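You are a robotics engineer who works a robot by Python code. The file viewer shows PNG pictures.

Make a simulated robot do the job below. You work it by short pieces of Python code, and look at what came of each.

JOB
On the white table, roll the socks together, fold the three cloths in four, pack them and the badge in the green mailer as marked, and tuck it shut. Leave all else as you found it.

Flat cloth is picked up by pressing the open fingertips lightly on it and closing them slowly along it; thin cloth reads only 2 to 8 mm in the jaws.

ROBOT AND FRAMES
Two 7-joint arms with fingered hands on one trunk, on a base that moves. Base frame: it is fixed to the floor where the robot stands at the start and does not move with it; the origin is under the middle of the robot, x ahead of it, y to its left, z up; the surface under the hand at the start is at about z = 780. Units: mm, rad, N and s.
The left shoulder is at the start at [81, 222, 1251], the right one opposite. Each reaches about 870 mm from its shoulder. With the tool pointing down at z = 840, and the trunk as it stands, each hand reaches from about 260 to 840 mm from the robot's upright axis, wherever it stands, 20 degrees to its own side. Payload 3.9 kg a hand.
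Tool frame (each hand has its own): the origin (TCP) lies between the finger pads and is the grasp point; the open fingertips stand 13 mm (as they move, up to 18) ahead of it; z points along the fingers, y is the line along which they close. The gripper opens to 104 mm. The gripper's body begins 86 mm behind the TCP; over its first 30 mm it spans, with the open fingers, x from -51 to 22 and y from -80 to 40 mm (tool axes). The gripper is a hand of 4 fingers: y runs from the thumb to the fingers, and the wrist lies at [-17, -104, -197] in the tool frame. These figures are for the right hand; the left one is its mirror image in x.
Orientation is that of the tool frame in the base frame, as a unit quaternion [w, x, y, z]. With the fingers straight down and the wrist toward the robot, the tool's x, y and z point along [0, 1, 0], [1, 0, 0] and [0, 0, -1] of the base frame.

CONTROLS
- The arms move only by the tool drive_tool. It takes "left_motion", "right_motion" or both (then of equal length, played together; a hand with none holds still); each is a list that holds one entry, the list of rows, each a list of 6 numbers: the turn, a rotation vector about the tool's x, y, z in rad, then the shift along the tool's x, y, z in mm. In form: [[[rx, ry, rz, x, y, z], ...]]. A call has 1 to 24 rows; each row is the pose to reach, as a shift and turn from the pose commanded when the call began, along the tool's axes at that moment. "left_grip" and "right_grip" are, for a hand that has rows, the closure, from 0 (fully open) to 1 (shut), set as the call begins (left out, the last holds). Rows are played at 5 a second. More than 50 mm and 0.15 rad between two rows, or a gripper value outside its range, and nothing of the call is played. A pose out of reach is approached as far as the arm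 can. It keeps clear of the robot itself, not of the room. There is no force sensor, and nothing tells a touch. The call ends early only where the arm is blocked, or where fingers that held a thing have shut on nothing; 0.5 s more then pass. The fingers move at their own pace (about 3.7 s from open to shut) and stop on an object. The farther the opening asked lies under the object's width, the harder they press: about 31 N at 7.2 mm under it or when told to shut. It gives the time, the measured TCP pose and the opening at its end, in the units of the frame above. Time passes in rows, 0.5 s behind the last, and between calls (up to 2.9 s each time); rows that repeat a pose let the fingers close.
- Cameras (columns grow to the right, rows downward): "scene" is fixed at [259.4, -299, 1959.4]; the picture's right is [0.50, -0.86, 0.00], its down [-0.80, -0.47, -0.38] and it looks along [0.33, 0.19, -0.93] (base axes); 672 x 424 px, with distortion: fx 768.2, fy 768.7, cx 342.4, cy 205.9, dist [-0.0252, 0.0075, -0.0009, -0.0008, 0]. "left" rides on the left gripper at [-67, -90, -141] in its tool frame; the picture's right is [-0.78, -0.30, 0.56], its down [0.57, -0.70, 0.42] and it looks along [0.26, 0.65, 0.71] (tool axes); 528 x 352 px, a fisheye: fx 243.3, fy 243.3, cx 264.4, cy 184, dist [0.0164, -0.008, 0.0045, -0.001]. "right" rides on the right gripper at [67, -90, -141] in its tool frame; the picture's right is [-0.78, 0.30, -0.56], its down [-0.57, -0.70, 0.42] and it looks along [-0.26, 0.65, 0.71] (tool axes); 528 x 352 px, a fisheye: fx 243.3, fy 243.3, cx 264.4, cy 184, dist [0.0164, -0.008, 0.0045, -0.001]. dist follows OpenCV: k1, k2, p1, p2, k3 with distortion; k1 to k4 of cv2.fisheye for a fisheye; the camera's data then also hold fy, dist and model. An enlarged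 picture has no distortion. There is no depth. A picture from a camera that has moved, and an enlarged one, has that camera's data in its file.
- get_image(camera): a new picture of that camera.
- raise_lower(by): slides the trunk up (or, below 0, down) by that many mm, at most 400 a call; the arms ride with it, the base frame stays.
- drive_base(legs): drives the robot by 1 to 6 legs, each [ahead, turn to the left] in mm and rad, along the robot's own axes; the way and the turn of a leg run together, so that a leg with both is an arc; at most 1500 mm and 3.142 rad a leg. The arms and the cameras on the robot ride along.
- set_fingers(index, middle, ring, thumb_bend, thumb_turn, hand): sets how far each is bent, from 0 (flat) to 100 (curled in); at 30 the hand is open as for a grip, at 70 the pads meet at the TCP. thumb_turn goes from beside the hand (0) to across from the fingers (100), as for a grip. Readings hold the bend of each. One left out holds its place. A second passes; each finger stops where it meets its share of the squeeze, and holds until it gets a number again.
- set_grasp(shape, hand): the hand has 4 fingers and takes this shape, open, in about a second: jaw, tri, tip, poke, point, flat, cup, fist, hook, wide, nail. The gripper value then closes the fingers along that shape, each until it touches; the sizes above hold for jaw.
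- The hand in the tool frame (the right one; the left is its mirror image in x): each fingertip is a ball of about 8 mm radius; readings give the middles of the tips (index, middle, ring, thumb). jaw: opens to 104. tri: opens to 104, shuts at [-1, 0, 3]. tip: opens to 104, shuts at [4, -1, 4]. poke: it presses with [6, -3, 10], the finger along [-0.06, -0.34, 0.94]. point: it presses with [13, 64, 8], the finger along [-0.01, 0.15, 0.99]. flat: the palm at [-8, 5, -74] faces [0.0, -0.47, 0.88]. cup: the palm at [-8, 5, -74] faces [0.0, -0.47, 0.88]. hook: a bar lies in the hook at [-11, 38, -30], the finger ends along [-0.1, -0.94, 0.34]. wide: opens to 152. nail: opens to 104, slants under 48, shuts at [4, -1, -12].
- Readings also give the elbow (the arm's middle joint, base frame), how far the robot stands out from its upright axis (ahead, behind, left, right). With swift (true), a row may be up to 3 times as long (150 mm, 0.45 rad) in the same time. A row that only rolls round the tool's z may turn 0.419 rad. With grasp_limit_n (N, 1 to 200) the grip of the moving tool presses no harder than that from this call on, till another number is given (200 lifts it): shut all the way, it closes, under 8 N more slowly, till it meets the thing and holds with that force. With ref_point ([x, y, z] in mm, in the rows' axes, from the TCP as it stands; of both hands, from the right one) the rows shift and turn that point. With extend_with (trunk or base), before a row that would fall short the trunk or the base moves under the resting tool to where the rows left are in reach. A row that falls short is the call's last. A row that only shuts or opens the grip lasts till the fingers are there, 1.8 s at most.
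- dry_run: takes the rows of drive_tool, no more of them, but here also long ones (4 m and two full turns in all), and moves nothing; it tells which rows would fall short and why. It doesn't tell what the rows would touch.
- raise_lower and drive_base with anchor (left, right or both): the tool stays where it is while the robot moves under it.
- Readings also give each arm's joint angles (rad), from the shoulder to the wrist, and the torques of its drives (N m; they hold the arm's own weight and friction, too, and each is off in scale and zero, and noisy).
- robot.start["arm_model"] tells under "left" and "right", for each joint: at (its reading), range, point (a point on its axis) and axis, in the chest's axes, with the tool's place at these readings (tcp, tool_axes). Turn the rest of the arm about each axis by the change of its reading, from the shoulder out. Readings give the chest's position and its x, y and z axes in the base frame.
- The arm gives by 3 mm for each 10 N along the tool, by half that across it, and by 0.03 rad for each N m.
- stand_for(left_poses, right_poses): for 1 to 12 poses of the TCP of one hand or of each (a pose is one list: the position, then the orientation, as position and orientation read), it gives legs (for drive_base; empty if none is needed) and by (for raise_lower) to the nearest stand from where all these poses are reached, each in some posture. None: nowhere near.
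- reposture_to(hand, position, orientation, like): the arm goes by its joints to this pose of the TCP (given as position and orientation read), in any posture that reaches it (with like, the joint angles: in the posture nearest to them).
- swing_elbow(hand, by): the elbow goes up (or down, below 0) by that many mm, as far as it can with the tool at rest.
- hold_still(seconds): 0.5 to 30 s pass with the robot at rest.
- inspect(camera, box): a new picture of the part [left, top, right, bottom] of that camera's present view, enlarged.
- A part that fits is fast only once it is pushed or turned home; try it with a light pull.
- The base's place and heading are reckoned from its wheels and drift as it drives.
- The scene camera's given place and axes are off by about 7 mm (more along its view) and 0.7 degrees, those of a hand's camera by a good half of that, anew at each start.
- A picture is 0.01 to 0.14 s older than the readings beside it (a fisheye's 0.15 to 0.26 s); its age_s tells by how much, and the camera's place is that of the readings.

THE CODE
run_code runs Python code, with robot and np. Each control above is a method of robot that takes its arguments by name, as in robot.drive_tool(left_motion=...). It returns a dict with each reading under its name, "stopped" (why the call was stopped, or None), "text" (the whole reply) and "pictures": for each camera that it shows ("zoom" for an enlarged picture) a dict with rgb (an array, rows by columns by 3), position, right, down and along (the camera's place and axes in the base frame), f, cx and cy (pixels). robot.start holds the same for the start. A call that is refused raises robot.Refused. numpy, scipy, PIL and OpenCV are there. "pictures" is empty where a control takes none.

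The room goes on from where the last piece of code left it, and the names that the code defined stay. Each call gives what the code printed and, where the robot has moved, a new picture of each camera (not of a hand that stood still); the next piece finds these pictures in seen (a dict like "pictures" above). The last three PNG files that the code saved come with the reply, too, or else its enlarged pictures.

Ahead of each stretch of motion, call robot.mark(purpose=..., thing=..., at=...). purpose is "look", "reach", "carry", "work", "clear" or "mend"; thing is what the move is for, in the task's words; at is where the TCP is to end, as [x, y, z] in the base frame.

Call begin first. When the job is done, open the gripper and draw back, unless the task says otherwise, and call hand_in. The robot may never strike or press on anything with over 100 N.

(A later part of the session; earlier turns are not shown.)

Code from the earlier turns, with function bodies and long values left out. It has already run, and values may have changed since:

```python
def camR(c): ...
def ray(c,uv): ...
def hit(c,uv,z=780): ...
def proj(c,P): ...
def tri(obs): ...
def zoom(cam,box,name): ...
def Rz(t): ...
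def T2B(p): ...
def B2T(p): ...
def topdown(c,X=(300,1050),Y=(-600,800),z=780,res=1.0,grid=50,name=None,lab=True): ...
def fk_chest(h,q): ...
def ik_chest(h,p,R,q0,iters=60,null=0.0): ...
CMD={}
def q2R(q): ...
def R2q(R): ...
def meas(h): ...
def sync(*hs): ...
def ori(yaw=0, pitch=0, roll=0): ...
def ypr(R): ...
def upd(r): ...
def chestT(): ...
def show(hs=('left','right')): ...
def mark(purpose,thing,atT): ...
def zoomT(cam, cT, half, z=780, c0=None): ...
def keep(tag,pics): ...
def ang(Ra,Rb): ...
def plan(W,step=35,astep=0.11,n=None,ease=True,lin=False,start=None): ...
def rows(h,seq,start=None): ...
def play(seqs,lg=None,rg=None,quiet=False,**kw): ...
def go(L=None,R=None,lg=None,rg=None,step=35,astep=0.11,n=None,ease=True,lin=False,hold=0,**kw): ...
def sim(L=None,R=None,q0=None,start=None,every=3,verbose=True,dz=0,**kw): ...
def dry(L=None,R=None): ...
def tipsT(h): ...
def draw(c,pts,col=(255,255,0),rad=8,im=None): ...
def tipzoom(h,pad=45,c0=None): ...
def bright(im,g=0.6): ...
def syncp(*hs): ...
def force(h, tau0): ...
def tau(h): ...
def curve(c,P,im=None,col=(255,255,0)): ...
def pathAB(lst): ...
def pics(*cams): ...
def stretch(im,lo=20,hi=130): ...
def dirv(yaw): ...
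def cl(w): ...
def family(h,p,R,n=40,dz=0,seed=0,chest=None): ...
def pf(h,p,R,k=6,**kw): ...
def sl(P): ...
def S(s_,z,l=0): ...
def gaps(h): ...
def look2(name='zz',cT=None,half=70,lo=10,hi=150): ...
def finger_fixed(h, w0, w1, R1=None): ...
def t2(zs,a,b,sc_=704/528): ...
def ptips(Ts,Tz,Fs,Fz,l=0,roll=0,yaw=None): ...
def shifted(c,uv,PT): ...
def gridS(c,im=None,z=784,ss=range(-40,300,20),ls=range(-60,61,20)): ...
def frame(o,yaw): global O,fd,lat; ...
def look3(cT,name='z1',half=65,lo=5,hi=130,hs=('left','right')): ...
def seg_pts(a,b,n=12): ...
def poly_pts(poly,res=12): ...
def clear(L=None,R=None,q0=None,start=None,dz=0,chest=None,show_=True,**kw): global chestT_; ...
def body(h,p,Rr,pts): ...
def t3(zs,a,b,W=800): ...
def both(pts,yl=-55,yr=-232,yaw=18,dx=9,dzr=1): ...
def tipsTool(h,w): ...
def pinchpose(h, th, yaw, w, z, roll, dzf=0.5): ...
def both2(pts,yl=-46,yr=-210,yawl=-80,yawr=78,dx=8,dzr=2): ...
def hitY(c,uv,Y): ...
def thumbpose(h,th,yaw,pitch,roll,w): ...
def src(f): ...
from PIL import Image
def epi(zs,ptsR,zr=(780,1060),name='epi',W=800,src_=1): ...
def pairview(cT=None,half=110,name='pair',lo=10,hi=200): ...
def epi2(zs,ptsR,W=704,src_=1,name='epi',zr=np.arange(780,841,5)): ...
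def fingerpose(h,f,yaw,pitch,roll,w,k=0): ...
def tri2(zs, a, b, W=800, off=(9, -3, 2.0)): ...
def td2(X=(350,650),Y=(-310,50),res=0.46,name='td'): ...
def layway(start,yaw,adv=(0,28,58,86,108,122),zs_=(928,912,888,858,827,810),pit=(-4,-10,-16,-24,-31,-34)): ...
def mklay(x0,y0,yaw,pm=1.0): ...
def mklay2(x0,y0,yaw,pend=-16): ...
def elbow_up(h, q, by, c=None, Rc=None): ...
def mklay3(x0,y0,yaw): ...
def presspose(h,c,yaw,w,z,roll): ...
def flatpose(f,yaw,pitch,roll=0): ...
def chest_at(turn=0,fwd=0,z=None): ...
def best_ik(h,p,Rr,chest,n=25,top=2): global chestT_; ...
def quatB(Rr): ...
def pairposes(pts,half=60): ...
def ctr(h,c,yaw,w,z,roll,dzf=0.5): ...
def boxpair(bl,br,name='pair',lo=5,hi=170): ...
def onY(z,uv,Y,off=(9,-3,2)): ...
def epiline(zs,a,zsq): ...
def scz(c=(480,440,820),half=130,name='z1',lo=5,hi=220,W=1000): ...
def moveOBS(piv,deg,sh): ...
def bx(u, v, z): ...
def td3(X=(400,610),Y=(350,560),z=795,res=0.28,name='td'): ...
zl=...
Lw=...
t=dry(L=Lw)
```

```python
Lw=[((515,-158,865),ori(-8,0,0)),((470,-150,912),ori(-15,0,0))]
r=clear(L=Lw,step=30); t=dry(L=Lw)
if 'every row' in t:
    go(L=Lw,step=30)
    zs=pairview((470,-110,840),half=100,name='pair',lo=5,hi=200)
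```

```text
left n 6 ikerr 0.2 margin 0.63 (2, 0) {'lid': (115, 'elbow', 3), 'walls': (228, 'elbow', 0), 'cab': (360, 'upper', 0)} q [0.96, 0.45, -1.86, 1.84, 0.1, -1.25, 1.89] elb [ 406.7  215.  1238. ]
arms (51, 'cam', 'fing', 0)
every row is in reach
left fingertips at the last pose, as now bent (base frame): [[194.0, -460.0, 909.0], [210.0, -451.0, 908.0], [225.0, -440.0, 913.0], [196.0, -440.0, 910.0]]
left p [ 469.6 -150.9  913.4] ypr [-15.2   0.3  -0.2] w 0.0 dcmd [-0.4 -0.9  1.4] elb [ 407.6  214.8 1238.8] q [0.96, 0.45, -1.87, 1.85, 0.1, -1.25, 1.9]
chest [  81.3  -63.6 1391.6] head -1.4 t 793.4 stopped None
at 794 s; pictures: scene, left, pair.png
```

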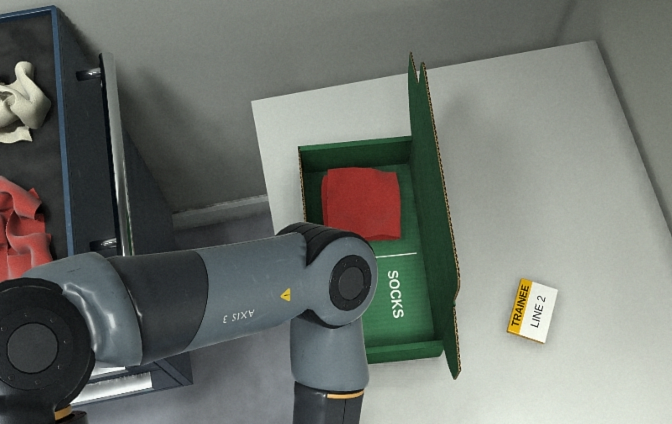

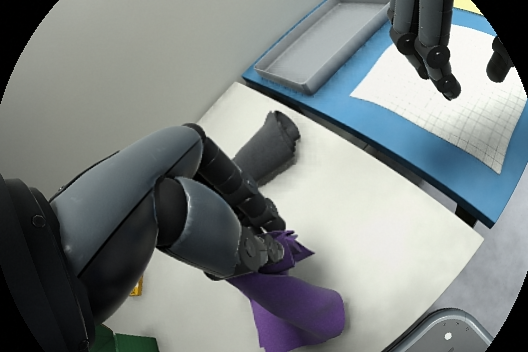

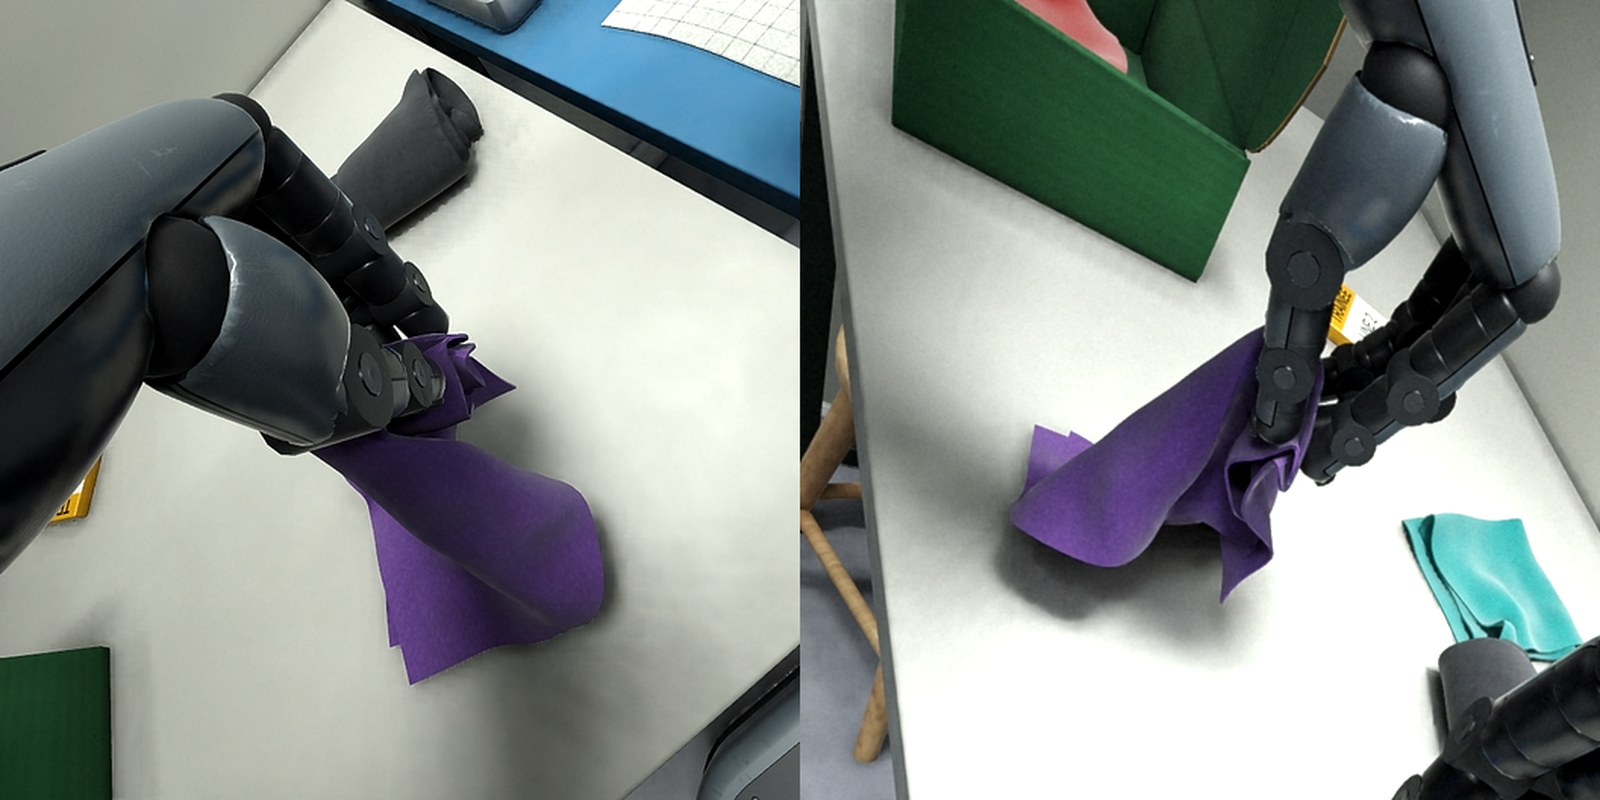

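```python
Lw=[((438,-172,900),ori(-15,0,0)),((452,-180,872),ori(-10,-2,0)),((492,-183,848),ori(-3,-8,0)),((526,-182,822),ori(2,-12,0)),((540,-182,808),ori(4,-12,0))]
r=clear(L=Lw,step=24); t=dry(L=Lw)
if 'every row' in t:
    go(L=Lw,step=24)
    td2(X=(360,640),Y=(-240,120),res=0.46,name='td')
    zs=pairview((480,-110,800),half=100,name='pair',lo=5,hi=200)
```

```text
left n 9 ikerr 0.0 margin 0.48 (2, 8) {'lid': (119, 'elbow', 0), 'walls': (245, 'elbow', 3), 'cab': (362, 'upper', 3)} q [0.87, 0.08, -1.75, 1.11, 0.46, -1.05, 1.84] elb [ 378.2  116.5 1197.4]
arms (26, 'cam', 'fing', 6)
every row is in reach
left fingertips at the last pose, as now bent (base frame): [[218.0, -534.0, 804.0], [230.0, -520.0, 803.0], [241.0, -506.0, 809.0], [213.0, -515.0, 808.0]]
left p [ 539.5 -183.3  809.4] ypr [  3.7 -12.3  -0.3] w 0.0 dcmd [-0.5 -1.3  1.4] elb [ 379.7  117.  1199.1] q [0.88, 0.08, -1.75, 1.12, 0.47, -1.04, 1.84]
chest [  81.   -63.3 1391.5] head -1.4 t 795.9 stopped None
at 796 s; pictures: scene, left, td.png, pair.png
```

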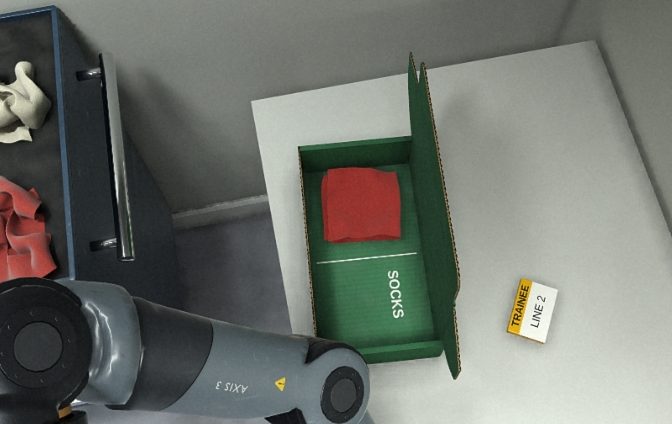

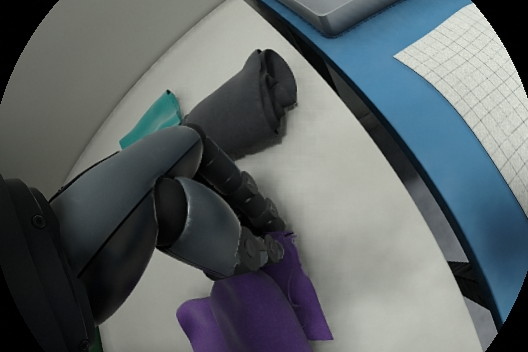

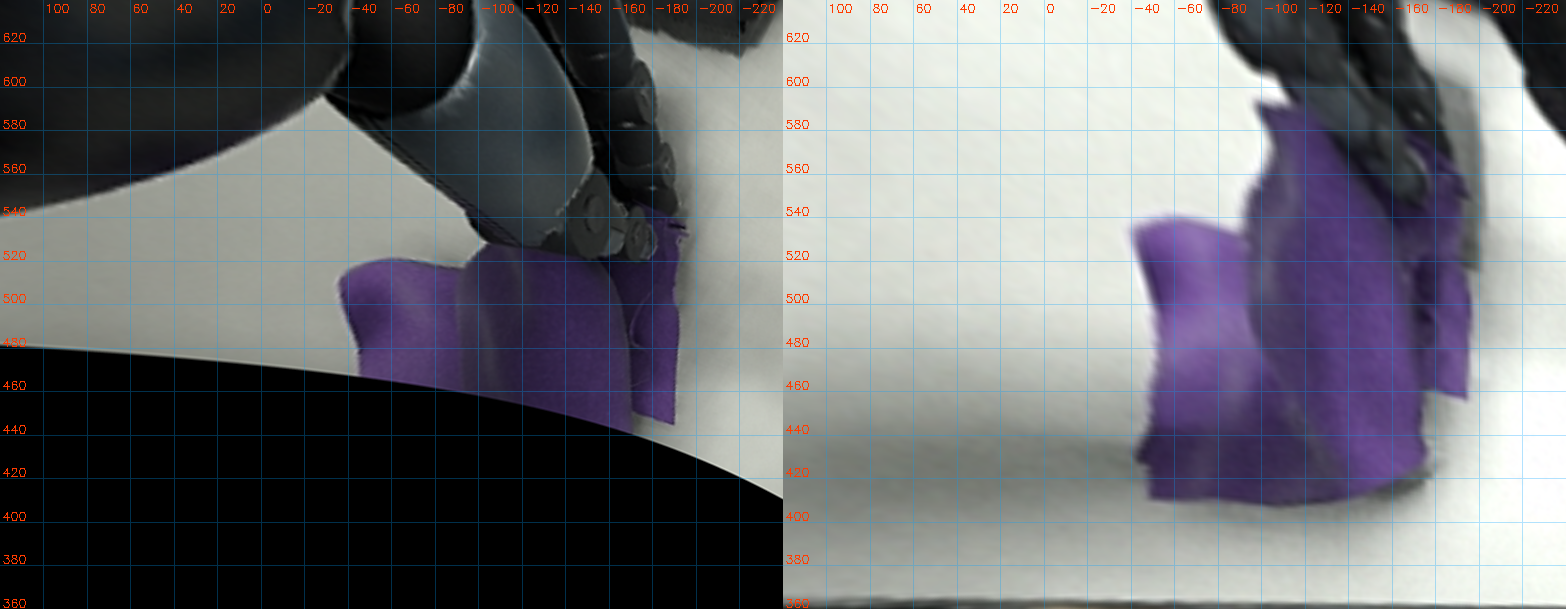

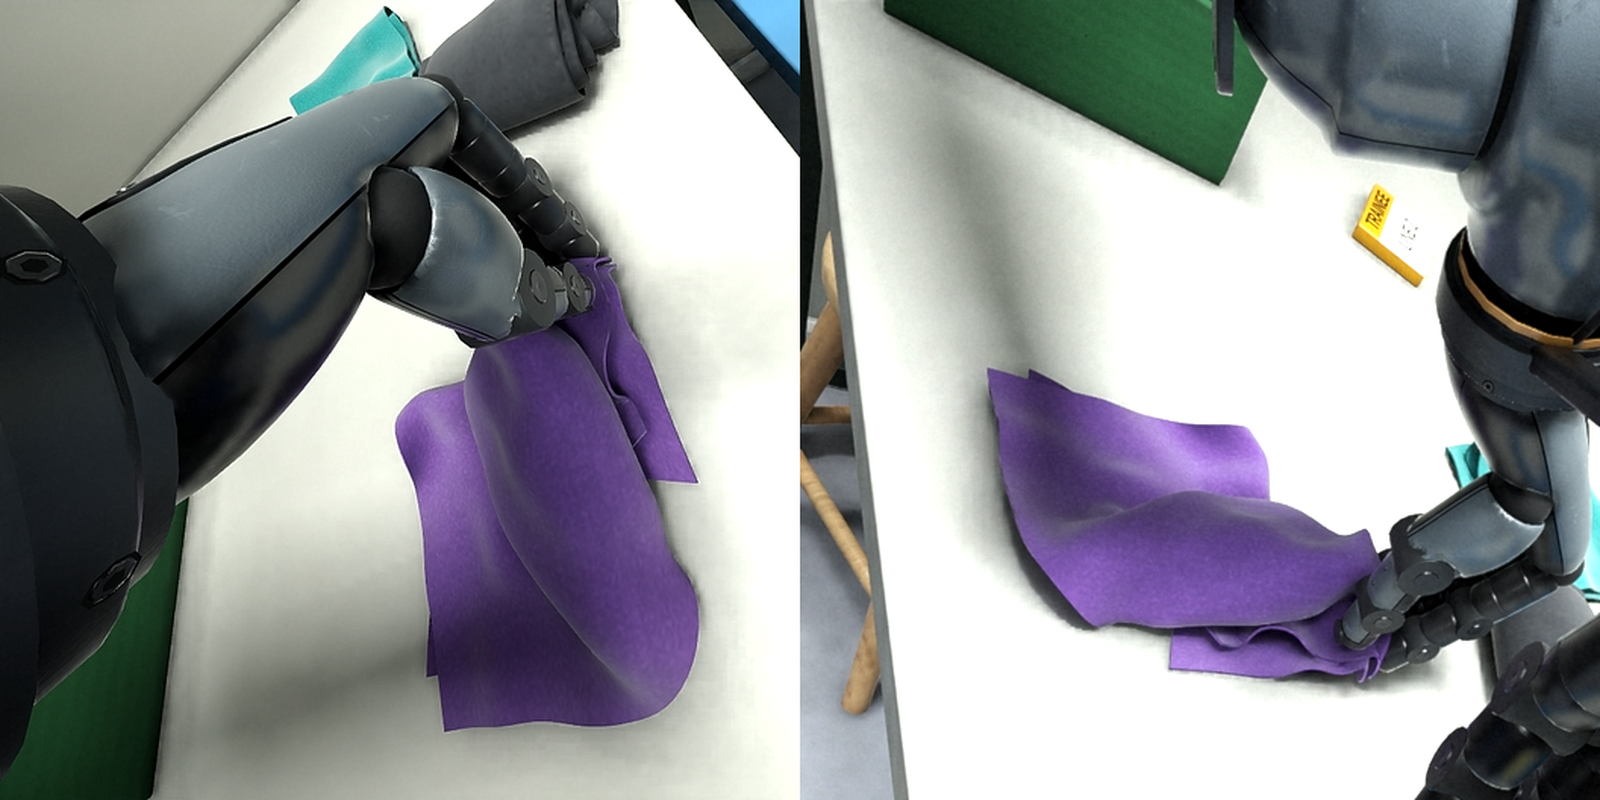

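```python
tl=tipsT('left')[3]-(meas('left')[0]-CMD['left'][0]); print(tl)
Lw=[thumbpose('left',(tl[0]+a_,tl[1],z),3,p,0,22) for a_,z,p in[(0,807,-10),(10,805,-5),(18,808,0),(18,845,0)]]
pP=ctr('left',(460,-56),-3,44,815,-2)
L2=[((520,-120,880),ori(0,0,0)),(pP[0]+[0,0,25],pP[1])]
r=clear(L=Lw+L2,step=24)
mark('mend','purple cloth',pP[0])
go(L=[Lw[0]],n=1,hold=4,lg=cl(22),quiet=True)
go(L=Lw[1:],step=16,quiet=True)
go(L=L2,lg=cl(44))
td2(X=(360,640),Y=(-240,60),res=0.4,name='td')
```

```text
[ 527.  -179.9  806.5]
left n 12 ikerr 0.0 margin 0.47 (2, 1) {'lid': (109, 'elbow', 7), 'walls': (203, 'palm', 11), 'cab': (297, 'elbow', 11)} q [0.8, 0.6, -1.95, 1.78, -0.13, -1.21, 2.15] elb [ 369.5  268.3 1217.6]
arms (32, 'cam', 'fing', 2)
left p [460.  -57.8 845.6] ypr [-3.1  1.8 -2.2] w 43.7 dcmd [-0.2 -1.2  1.4] elb [ 369.6  268.6 1218.3] q [0.8, 0.6, -1.95, 1.79, -0.13, -1.21, 2.15]
chest [  81.4  -63.7 1391.5] head -1.4 t 800.3 stopped None
at 800 s; pictures: scene, left, td.png
```

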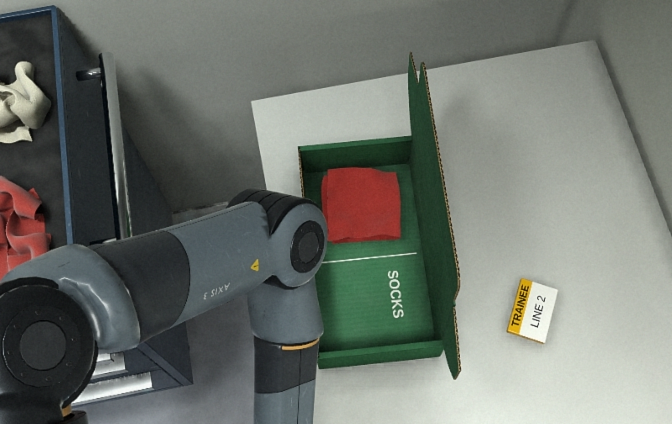

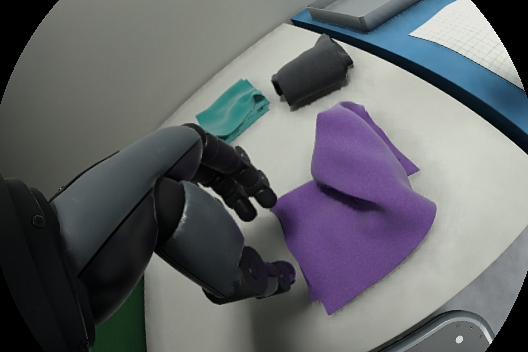

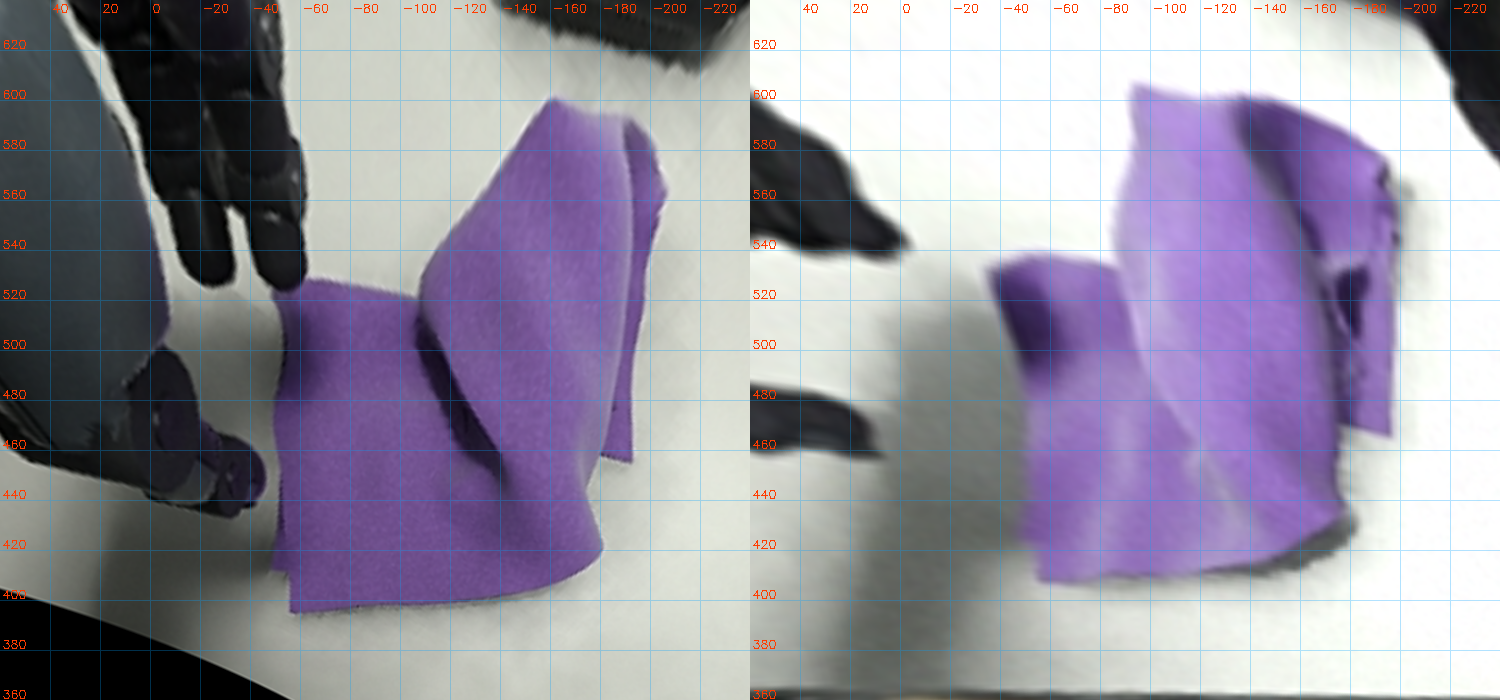

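```python
p1=ctr('left',(462,-72),0,44,786,-2); p2=ctr('left',(476,-15),0,44,786,-2); p3=ctr('left',(490,42),0,44,786,-2)
r=clear(L=[p1,p2,p3],step=24)
go(L=[p1],n=3)
print(tipsT('left').round(1))
mark('work','purple cloth',p3[0])
go(L=[p2,p3],step=22)
td2(X=(360,640),Y=(-240,100),res=0.45,name='td')
```

```text
left n 9 ikerr 0.3 margin 0.57 (3, 8) {'lid': (84, 'palm', 8), 'walls': (97, 'palm', 8), 'cab': (262, 'elbow', 8)} q [0.75, 0.74, -1.99, 1.62, -0.27, -0.97, 2.3] elb [ 351.4  308.  1227.9]
arms (155, 'cam', 'fing', 2)
left p [462.  -74.8 793.9] ypr [-0.3  1.7 -2.1] w 44.0 dcmd [-0.1 -2.3  3.7] elb [ 356.9  233.2 1188.1] q [0.73, 0.45, -1.95, 1.54, -0.13, -1.16, 2.21]
chest [  80.3  -63.1 1391.3] head -1.4 t 801.4 stopped None
[[491.4 -84.4 790.8]
 [491.4 -64.7 790.4]
 [492.  -42.5 794. ]
 [432.5 -73.1 791. ]]
left p [490.2  38.  794.3] ypr [-0.3  1.5 -2.3] w 43.1 dcmd [ 0.1 -3.4  4.1] elb [ 352.8  308.5 1230.2] q [0.76, 0.75, -1.99, 1.63, -0.26, -0.97, 2.29]
chest [  80.4  -63.6 1391. ] head -1.4 t 803.3 stopped None
at 803 s; pictures: scene, left, td.png
```

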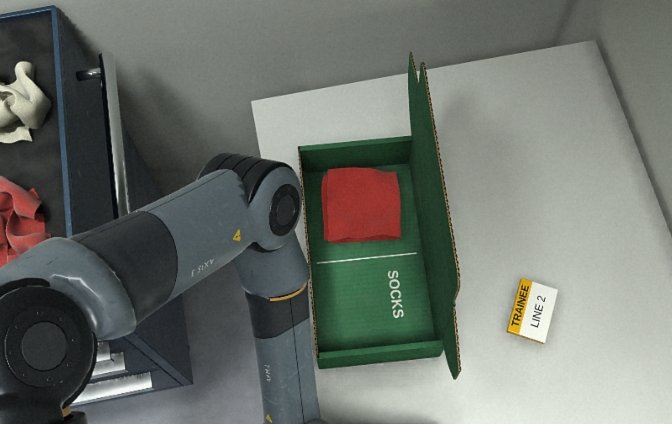

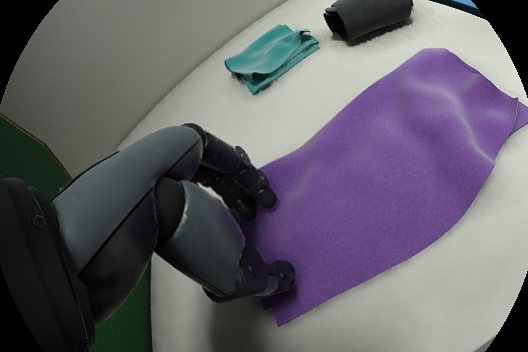

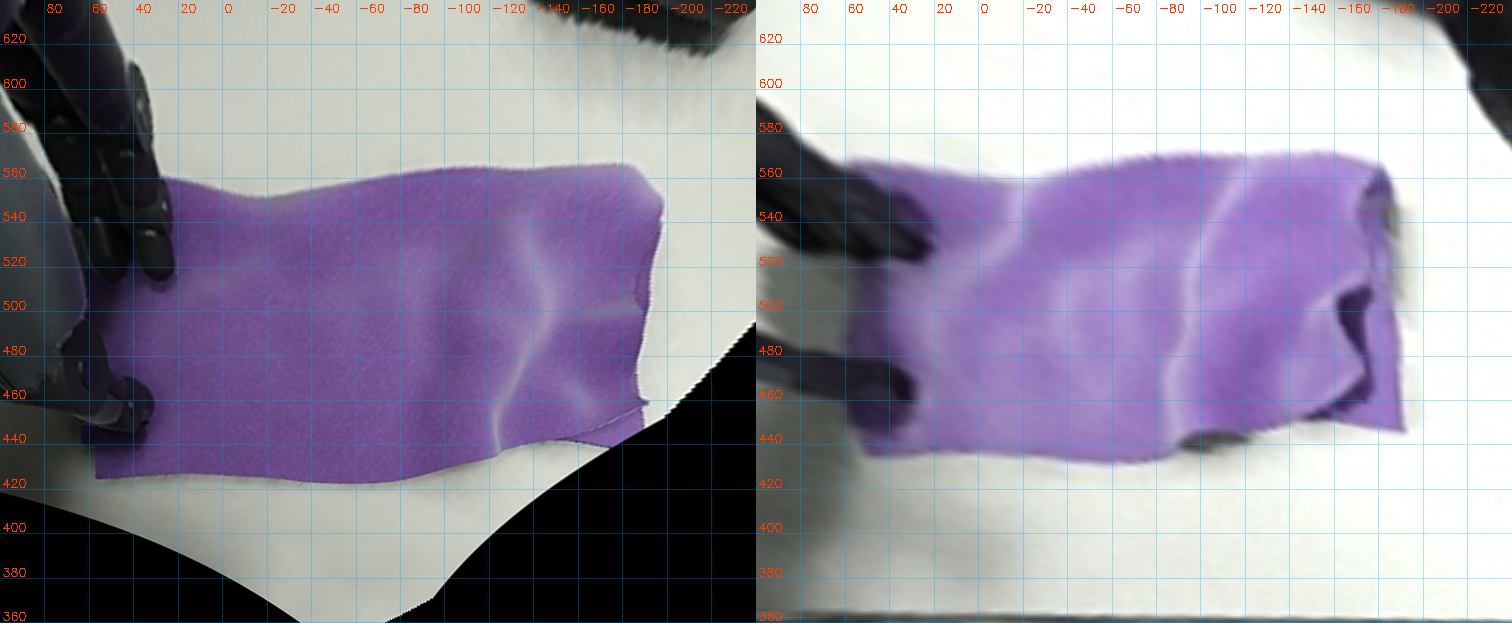

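```python
p4=ctr('left',(492,62),0,44,786,-2)
go(L=[p4],n=2,quiet=True)
pL=ctr('left',(497,-140),-90,34,786,0,0.0)
Lw=[(p4[0]+[0,-6,22],p4[1]),((495,-40,862),ori(-45,0,0)),(pL[0]+[0,0,42],pL[1])]
r=clear(L=Lw); t=dry(L=Lw)
mark('reach','purple cloth',pL[0])
if 'every row' in t:
    go(L=Lw,lg=cl(34))
    td2(X=(380,620),Y=(-240,100),res=0.45,name='td')
    zs=pairview((497,-150,790),half=70,name='pair',lo=5,hi=200)
```

```text
left n 16 ikerr 0.0 margin 0.44 (3, 8) {'lid': (51, 'elbow', 14), 'walls': (84, 'palm', 0), 'cab': (266, 'elbow', 0)} q [1.05, 0.44, -2.0, 1.22, -0.48, 0.19, 1.54] elb [ 420.8  206.8 1257.8]
arms (141, 'fing', 'fing', 15)
every row is in reach
left fingertips at the last pose, as now bent (base frame): [[195.0, -478.0, 830.0], [208.0, -493.0, 831.0], [222.0, -510.0, 834.0], [246.0, -447.0, 830.0]]
left p [ 496.4 -141.9  833.8] ypr [-89.9   1.2  -0.1] w 33.0 dcmd [ 0.1 -1.7  2.1] elb [ 424.5  205.4 1261.9] q [1.07, 0.44, -2.02, 1.24, -0.44, 0.18, 1.52]
chest [  81.1  -63.6 1391.1] head -1.4 t 807.9 stopped None
at 808 s; pictures: scene, left, td.png, pair.png
```

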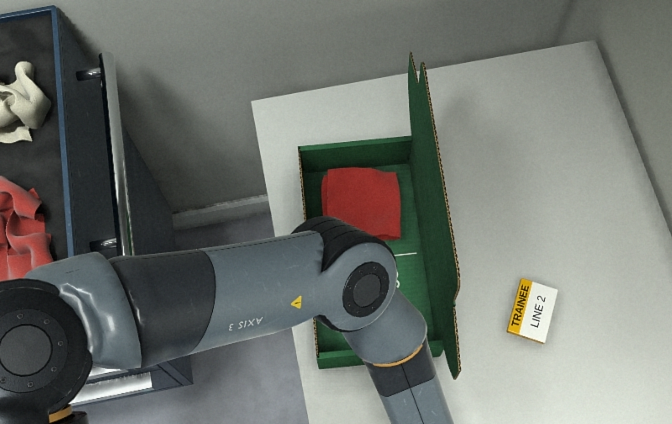

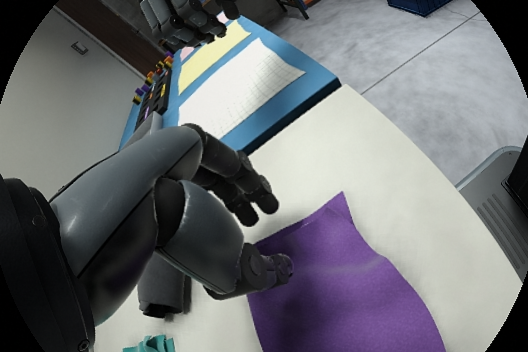

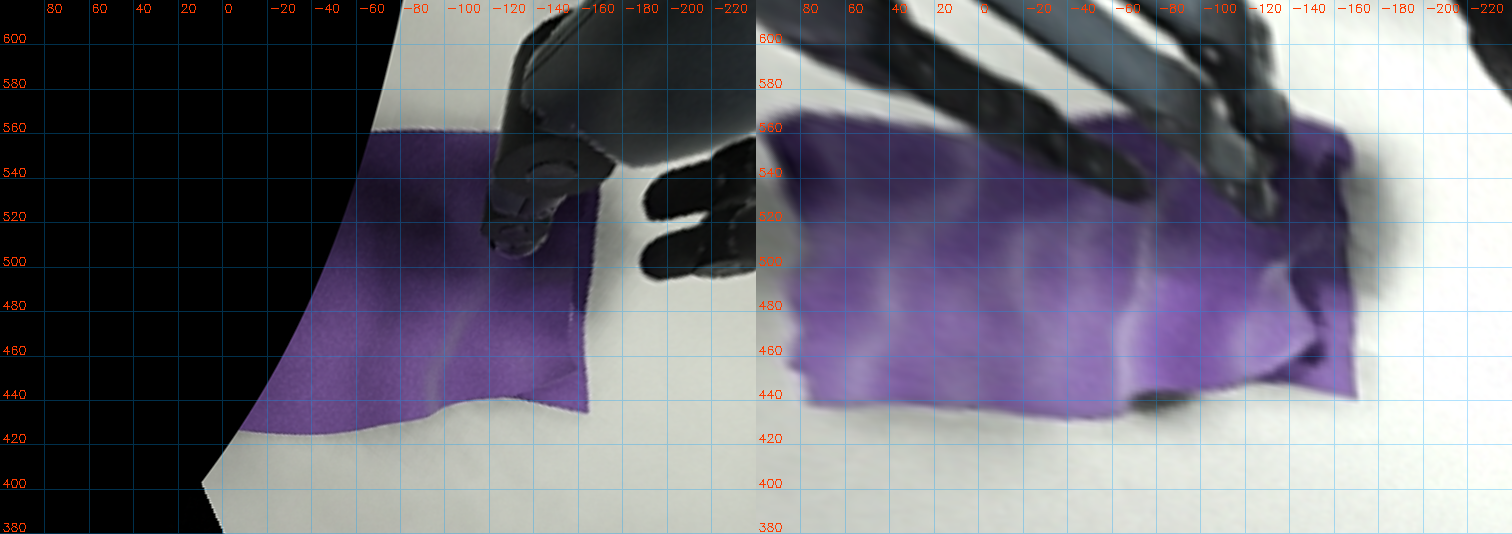

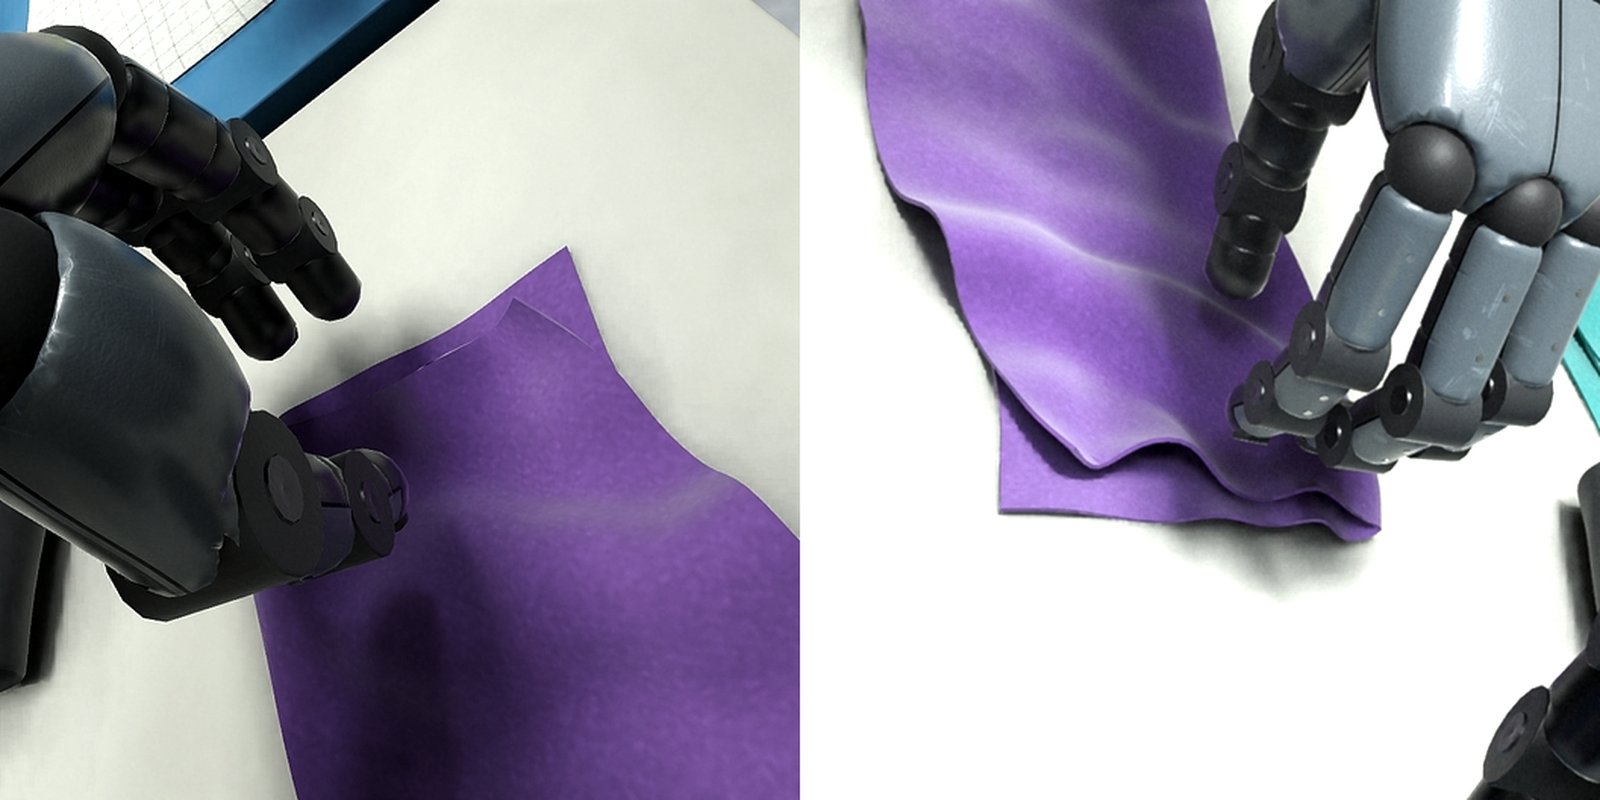

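```python
pL=ctr('left',(494,-118),-90,38,786,-1,0.0)
go(L=[(pL[0]+[0,0,14],pL[1]),pL],lg=cl(38),step=14)
print(tipsT('left').round(1))
d=(meas('left')[0]-CMD['left'][0])[2]
if d>3.6:
    mark('work','purple cloth',pL[0])
    go(L=[pL],n=1,hold=6,lg=1.0,grasp_limit_n=14)
    print(gaps('left'))
    zs=pairview((497,-120,800),half=70,name='pair',lo=5,hi=200)
```

```text
left p [ 493.4 -120.1  794.3] ypr [-89.9   1.5  -0.7] w 37.5 dcmd [-0.  -1.9  4.5] elb [ 399.2  211.5 1225.9] q [0.92, 0.42, -1.94, 1.1, -0.43, 0.25, 1.38]
chest [  79.6  -63.  1391.5] head -1.4 t 809.3 stopped None
[[ 484.  -145.8  791.9]
 [ 505.2 -146.5  791.2]
 [ 525.2 -146.3  794.5]
 [ 492.6  -92.6  790.2]]
left p [ 493.7 -121.1  794.8] ypr [-90.    1.6  -1. ] w 0.0 dcmd [ 0.3 -2.9  5. ] elb [ 399.2  211.5 1225.9] q [0.92, 0.42, -1.94, 1.1, -0.43, 0.25, 1.38]
chest [  80.4  -63.7 1391.4] head -1.4 t 812.4 stopped None
[ 2.1  6.2 15.2]
at 812 s; pictures: scene, left, pair.png
```

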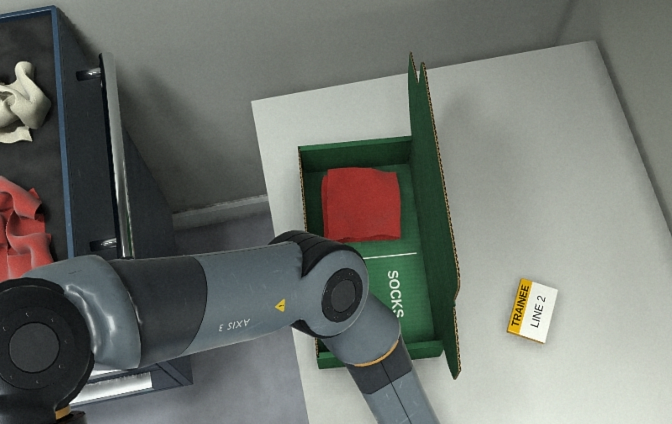

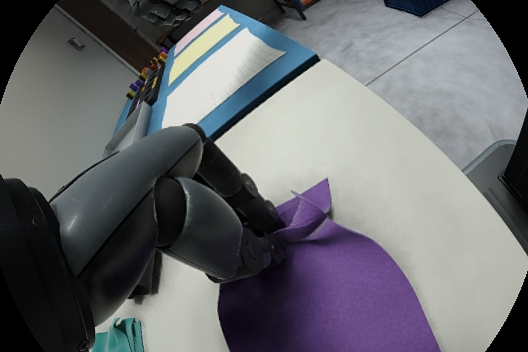

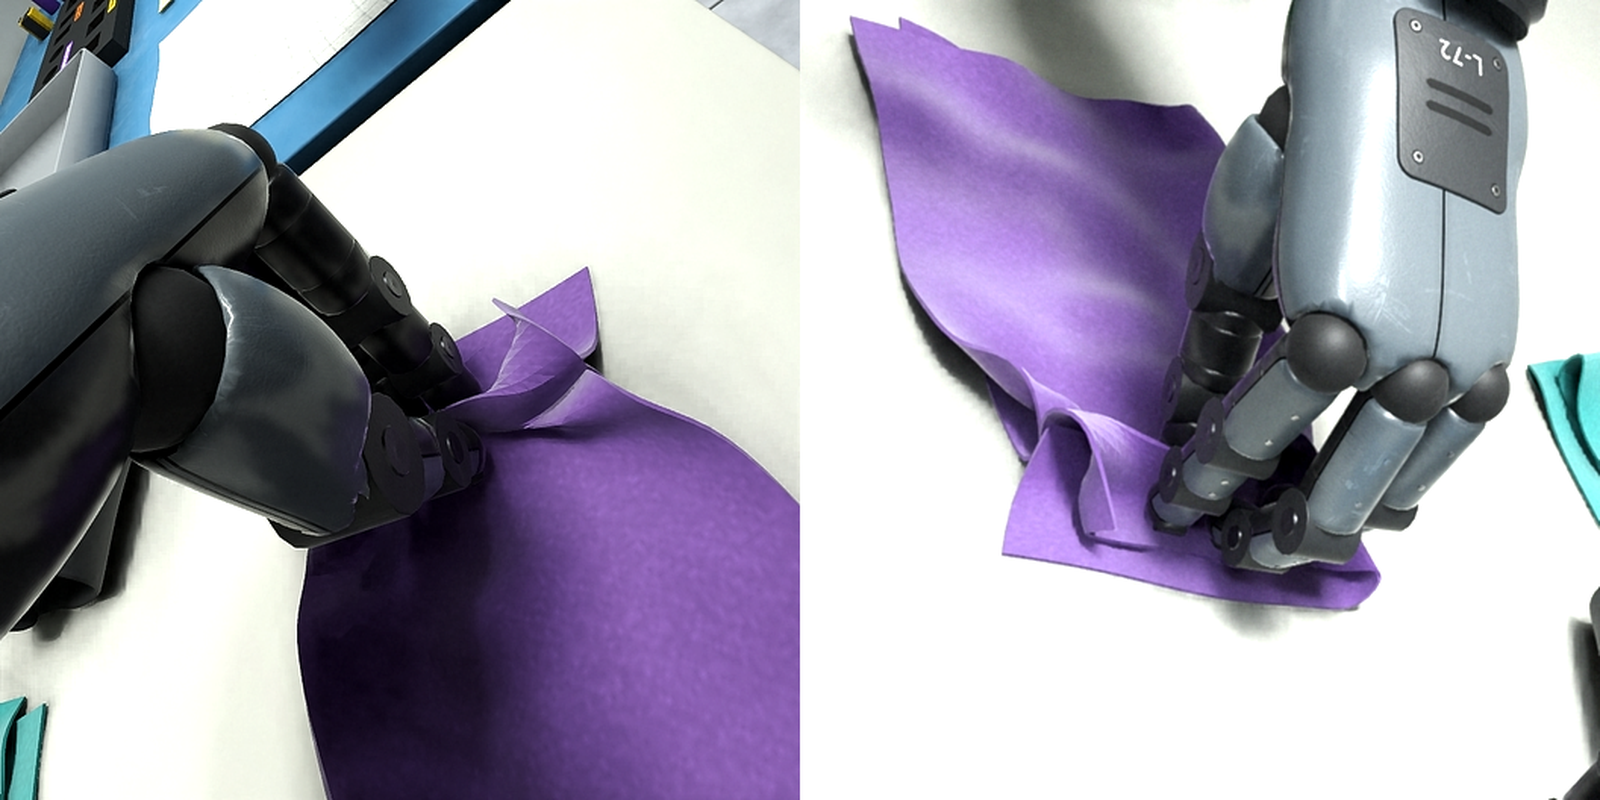

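```python
mark('carry','purple cloth',(487,430,820))
go(L=[((493,-116,825),ori(-90,1,0)),((492,-100,875),ori(-90,0,0))],step=24)
print(gaps('left'))
zs=pairview((495,-95,840),half=80,name='pair',lo=5,hi=200)
```

```text
left p [ 492.  -100.7  876.6] ypr [-90.1   0.5   0.1] w 0.0 dcmd [-0.  -0.7  1.6] elb [ 434.7  245.8 1308.9] q [1.19, 0.62, -2.07, 1.48, -0.46, 0.14, 1.56]
chest [  80.8  -63.2 1391.3] head -1.4 t 813.8 stopped None
[ 0.9  5.5 16.6]
at 814 s; pictures: scene, left, pair.png
```

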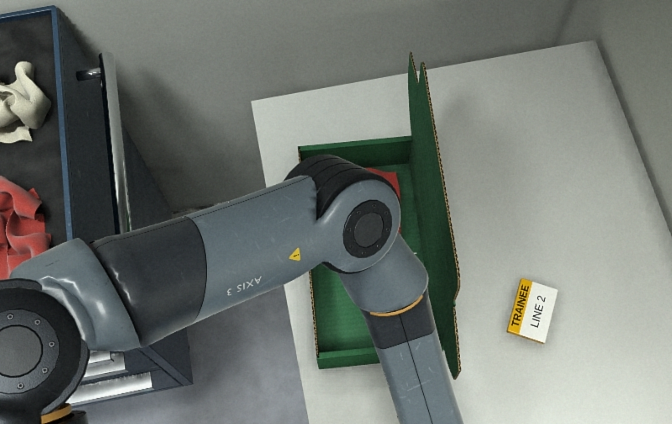

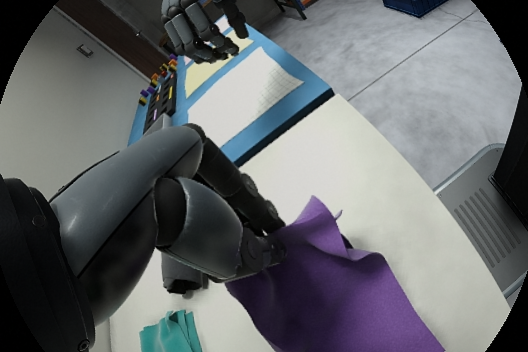

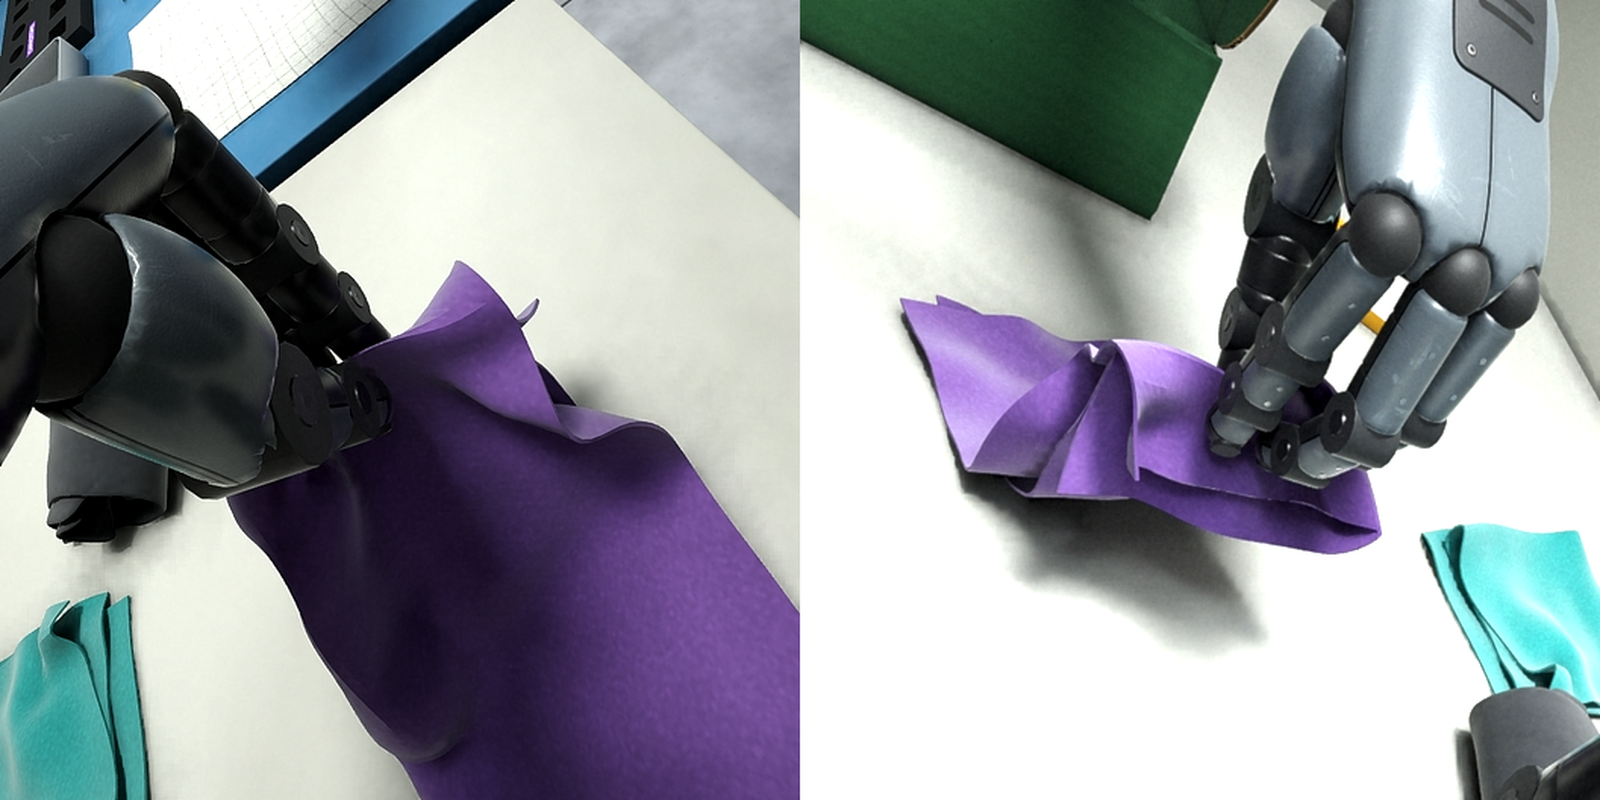

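```python
Lw=[((482,-50,950),ori(-90,0,0)),((465,20,1020),ori(-90,0,0))]
r=clear(L=Lw); t=dry(L=Lw)
if 'every row' in t:
    go(L=Lw,step=34)
    print(gaps('left'))
    zs=pairview((465,20,915),half=125,name='pair',lo=5,hi=200)
```

```text
left n 7 ikerr 0.0 margin 0.33 (3, 6) {'lid': (63, 'fore1', 0), 'walls': (208, 'thumb', 6), 'cab': (404, 'cam', 6)} q [1.53, 1.2, -2.24, 2.03, -0.57, 0.24, 1.6] elb [ 377.5  358.4 1447.2]
arms (168, 'fing', 'fing', 0)
every row is in reach
left fingertips at the last pose, as now bent (base frame): [[316.0, -333.0, 1017.0], [326.0, -348.0, 1017.0], [342.0, -358.0, 1020.0], [332.0, -328.0, 1018.0]]
left p [ 465.2   19.4 1021.6] ypr [-90.1   0.4   0. ] w 0.0 dcmd [ 0.2 -0.6  1.6] elb [ 373.8  362.3 1443. ] q [1.5, 1.22, -2.2, 2.03, -0.63, 0.26, 1.64]
chest [  81.   -63.3 1390.1] head -1.4 t 815.8 stopped None
[ 0.9  5.5 16.6]
at 817 s; pictures: scene, left, pair.png
```

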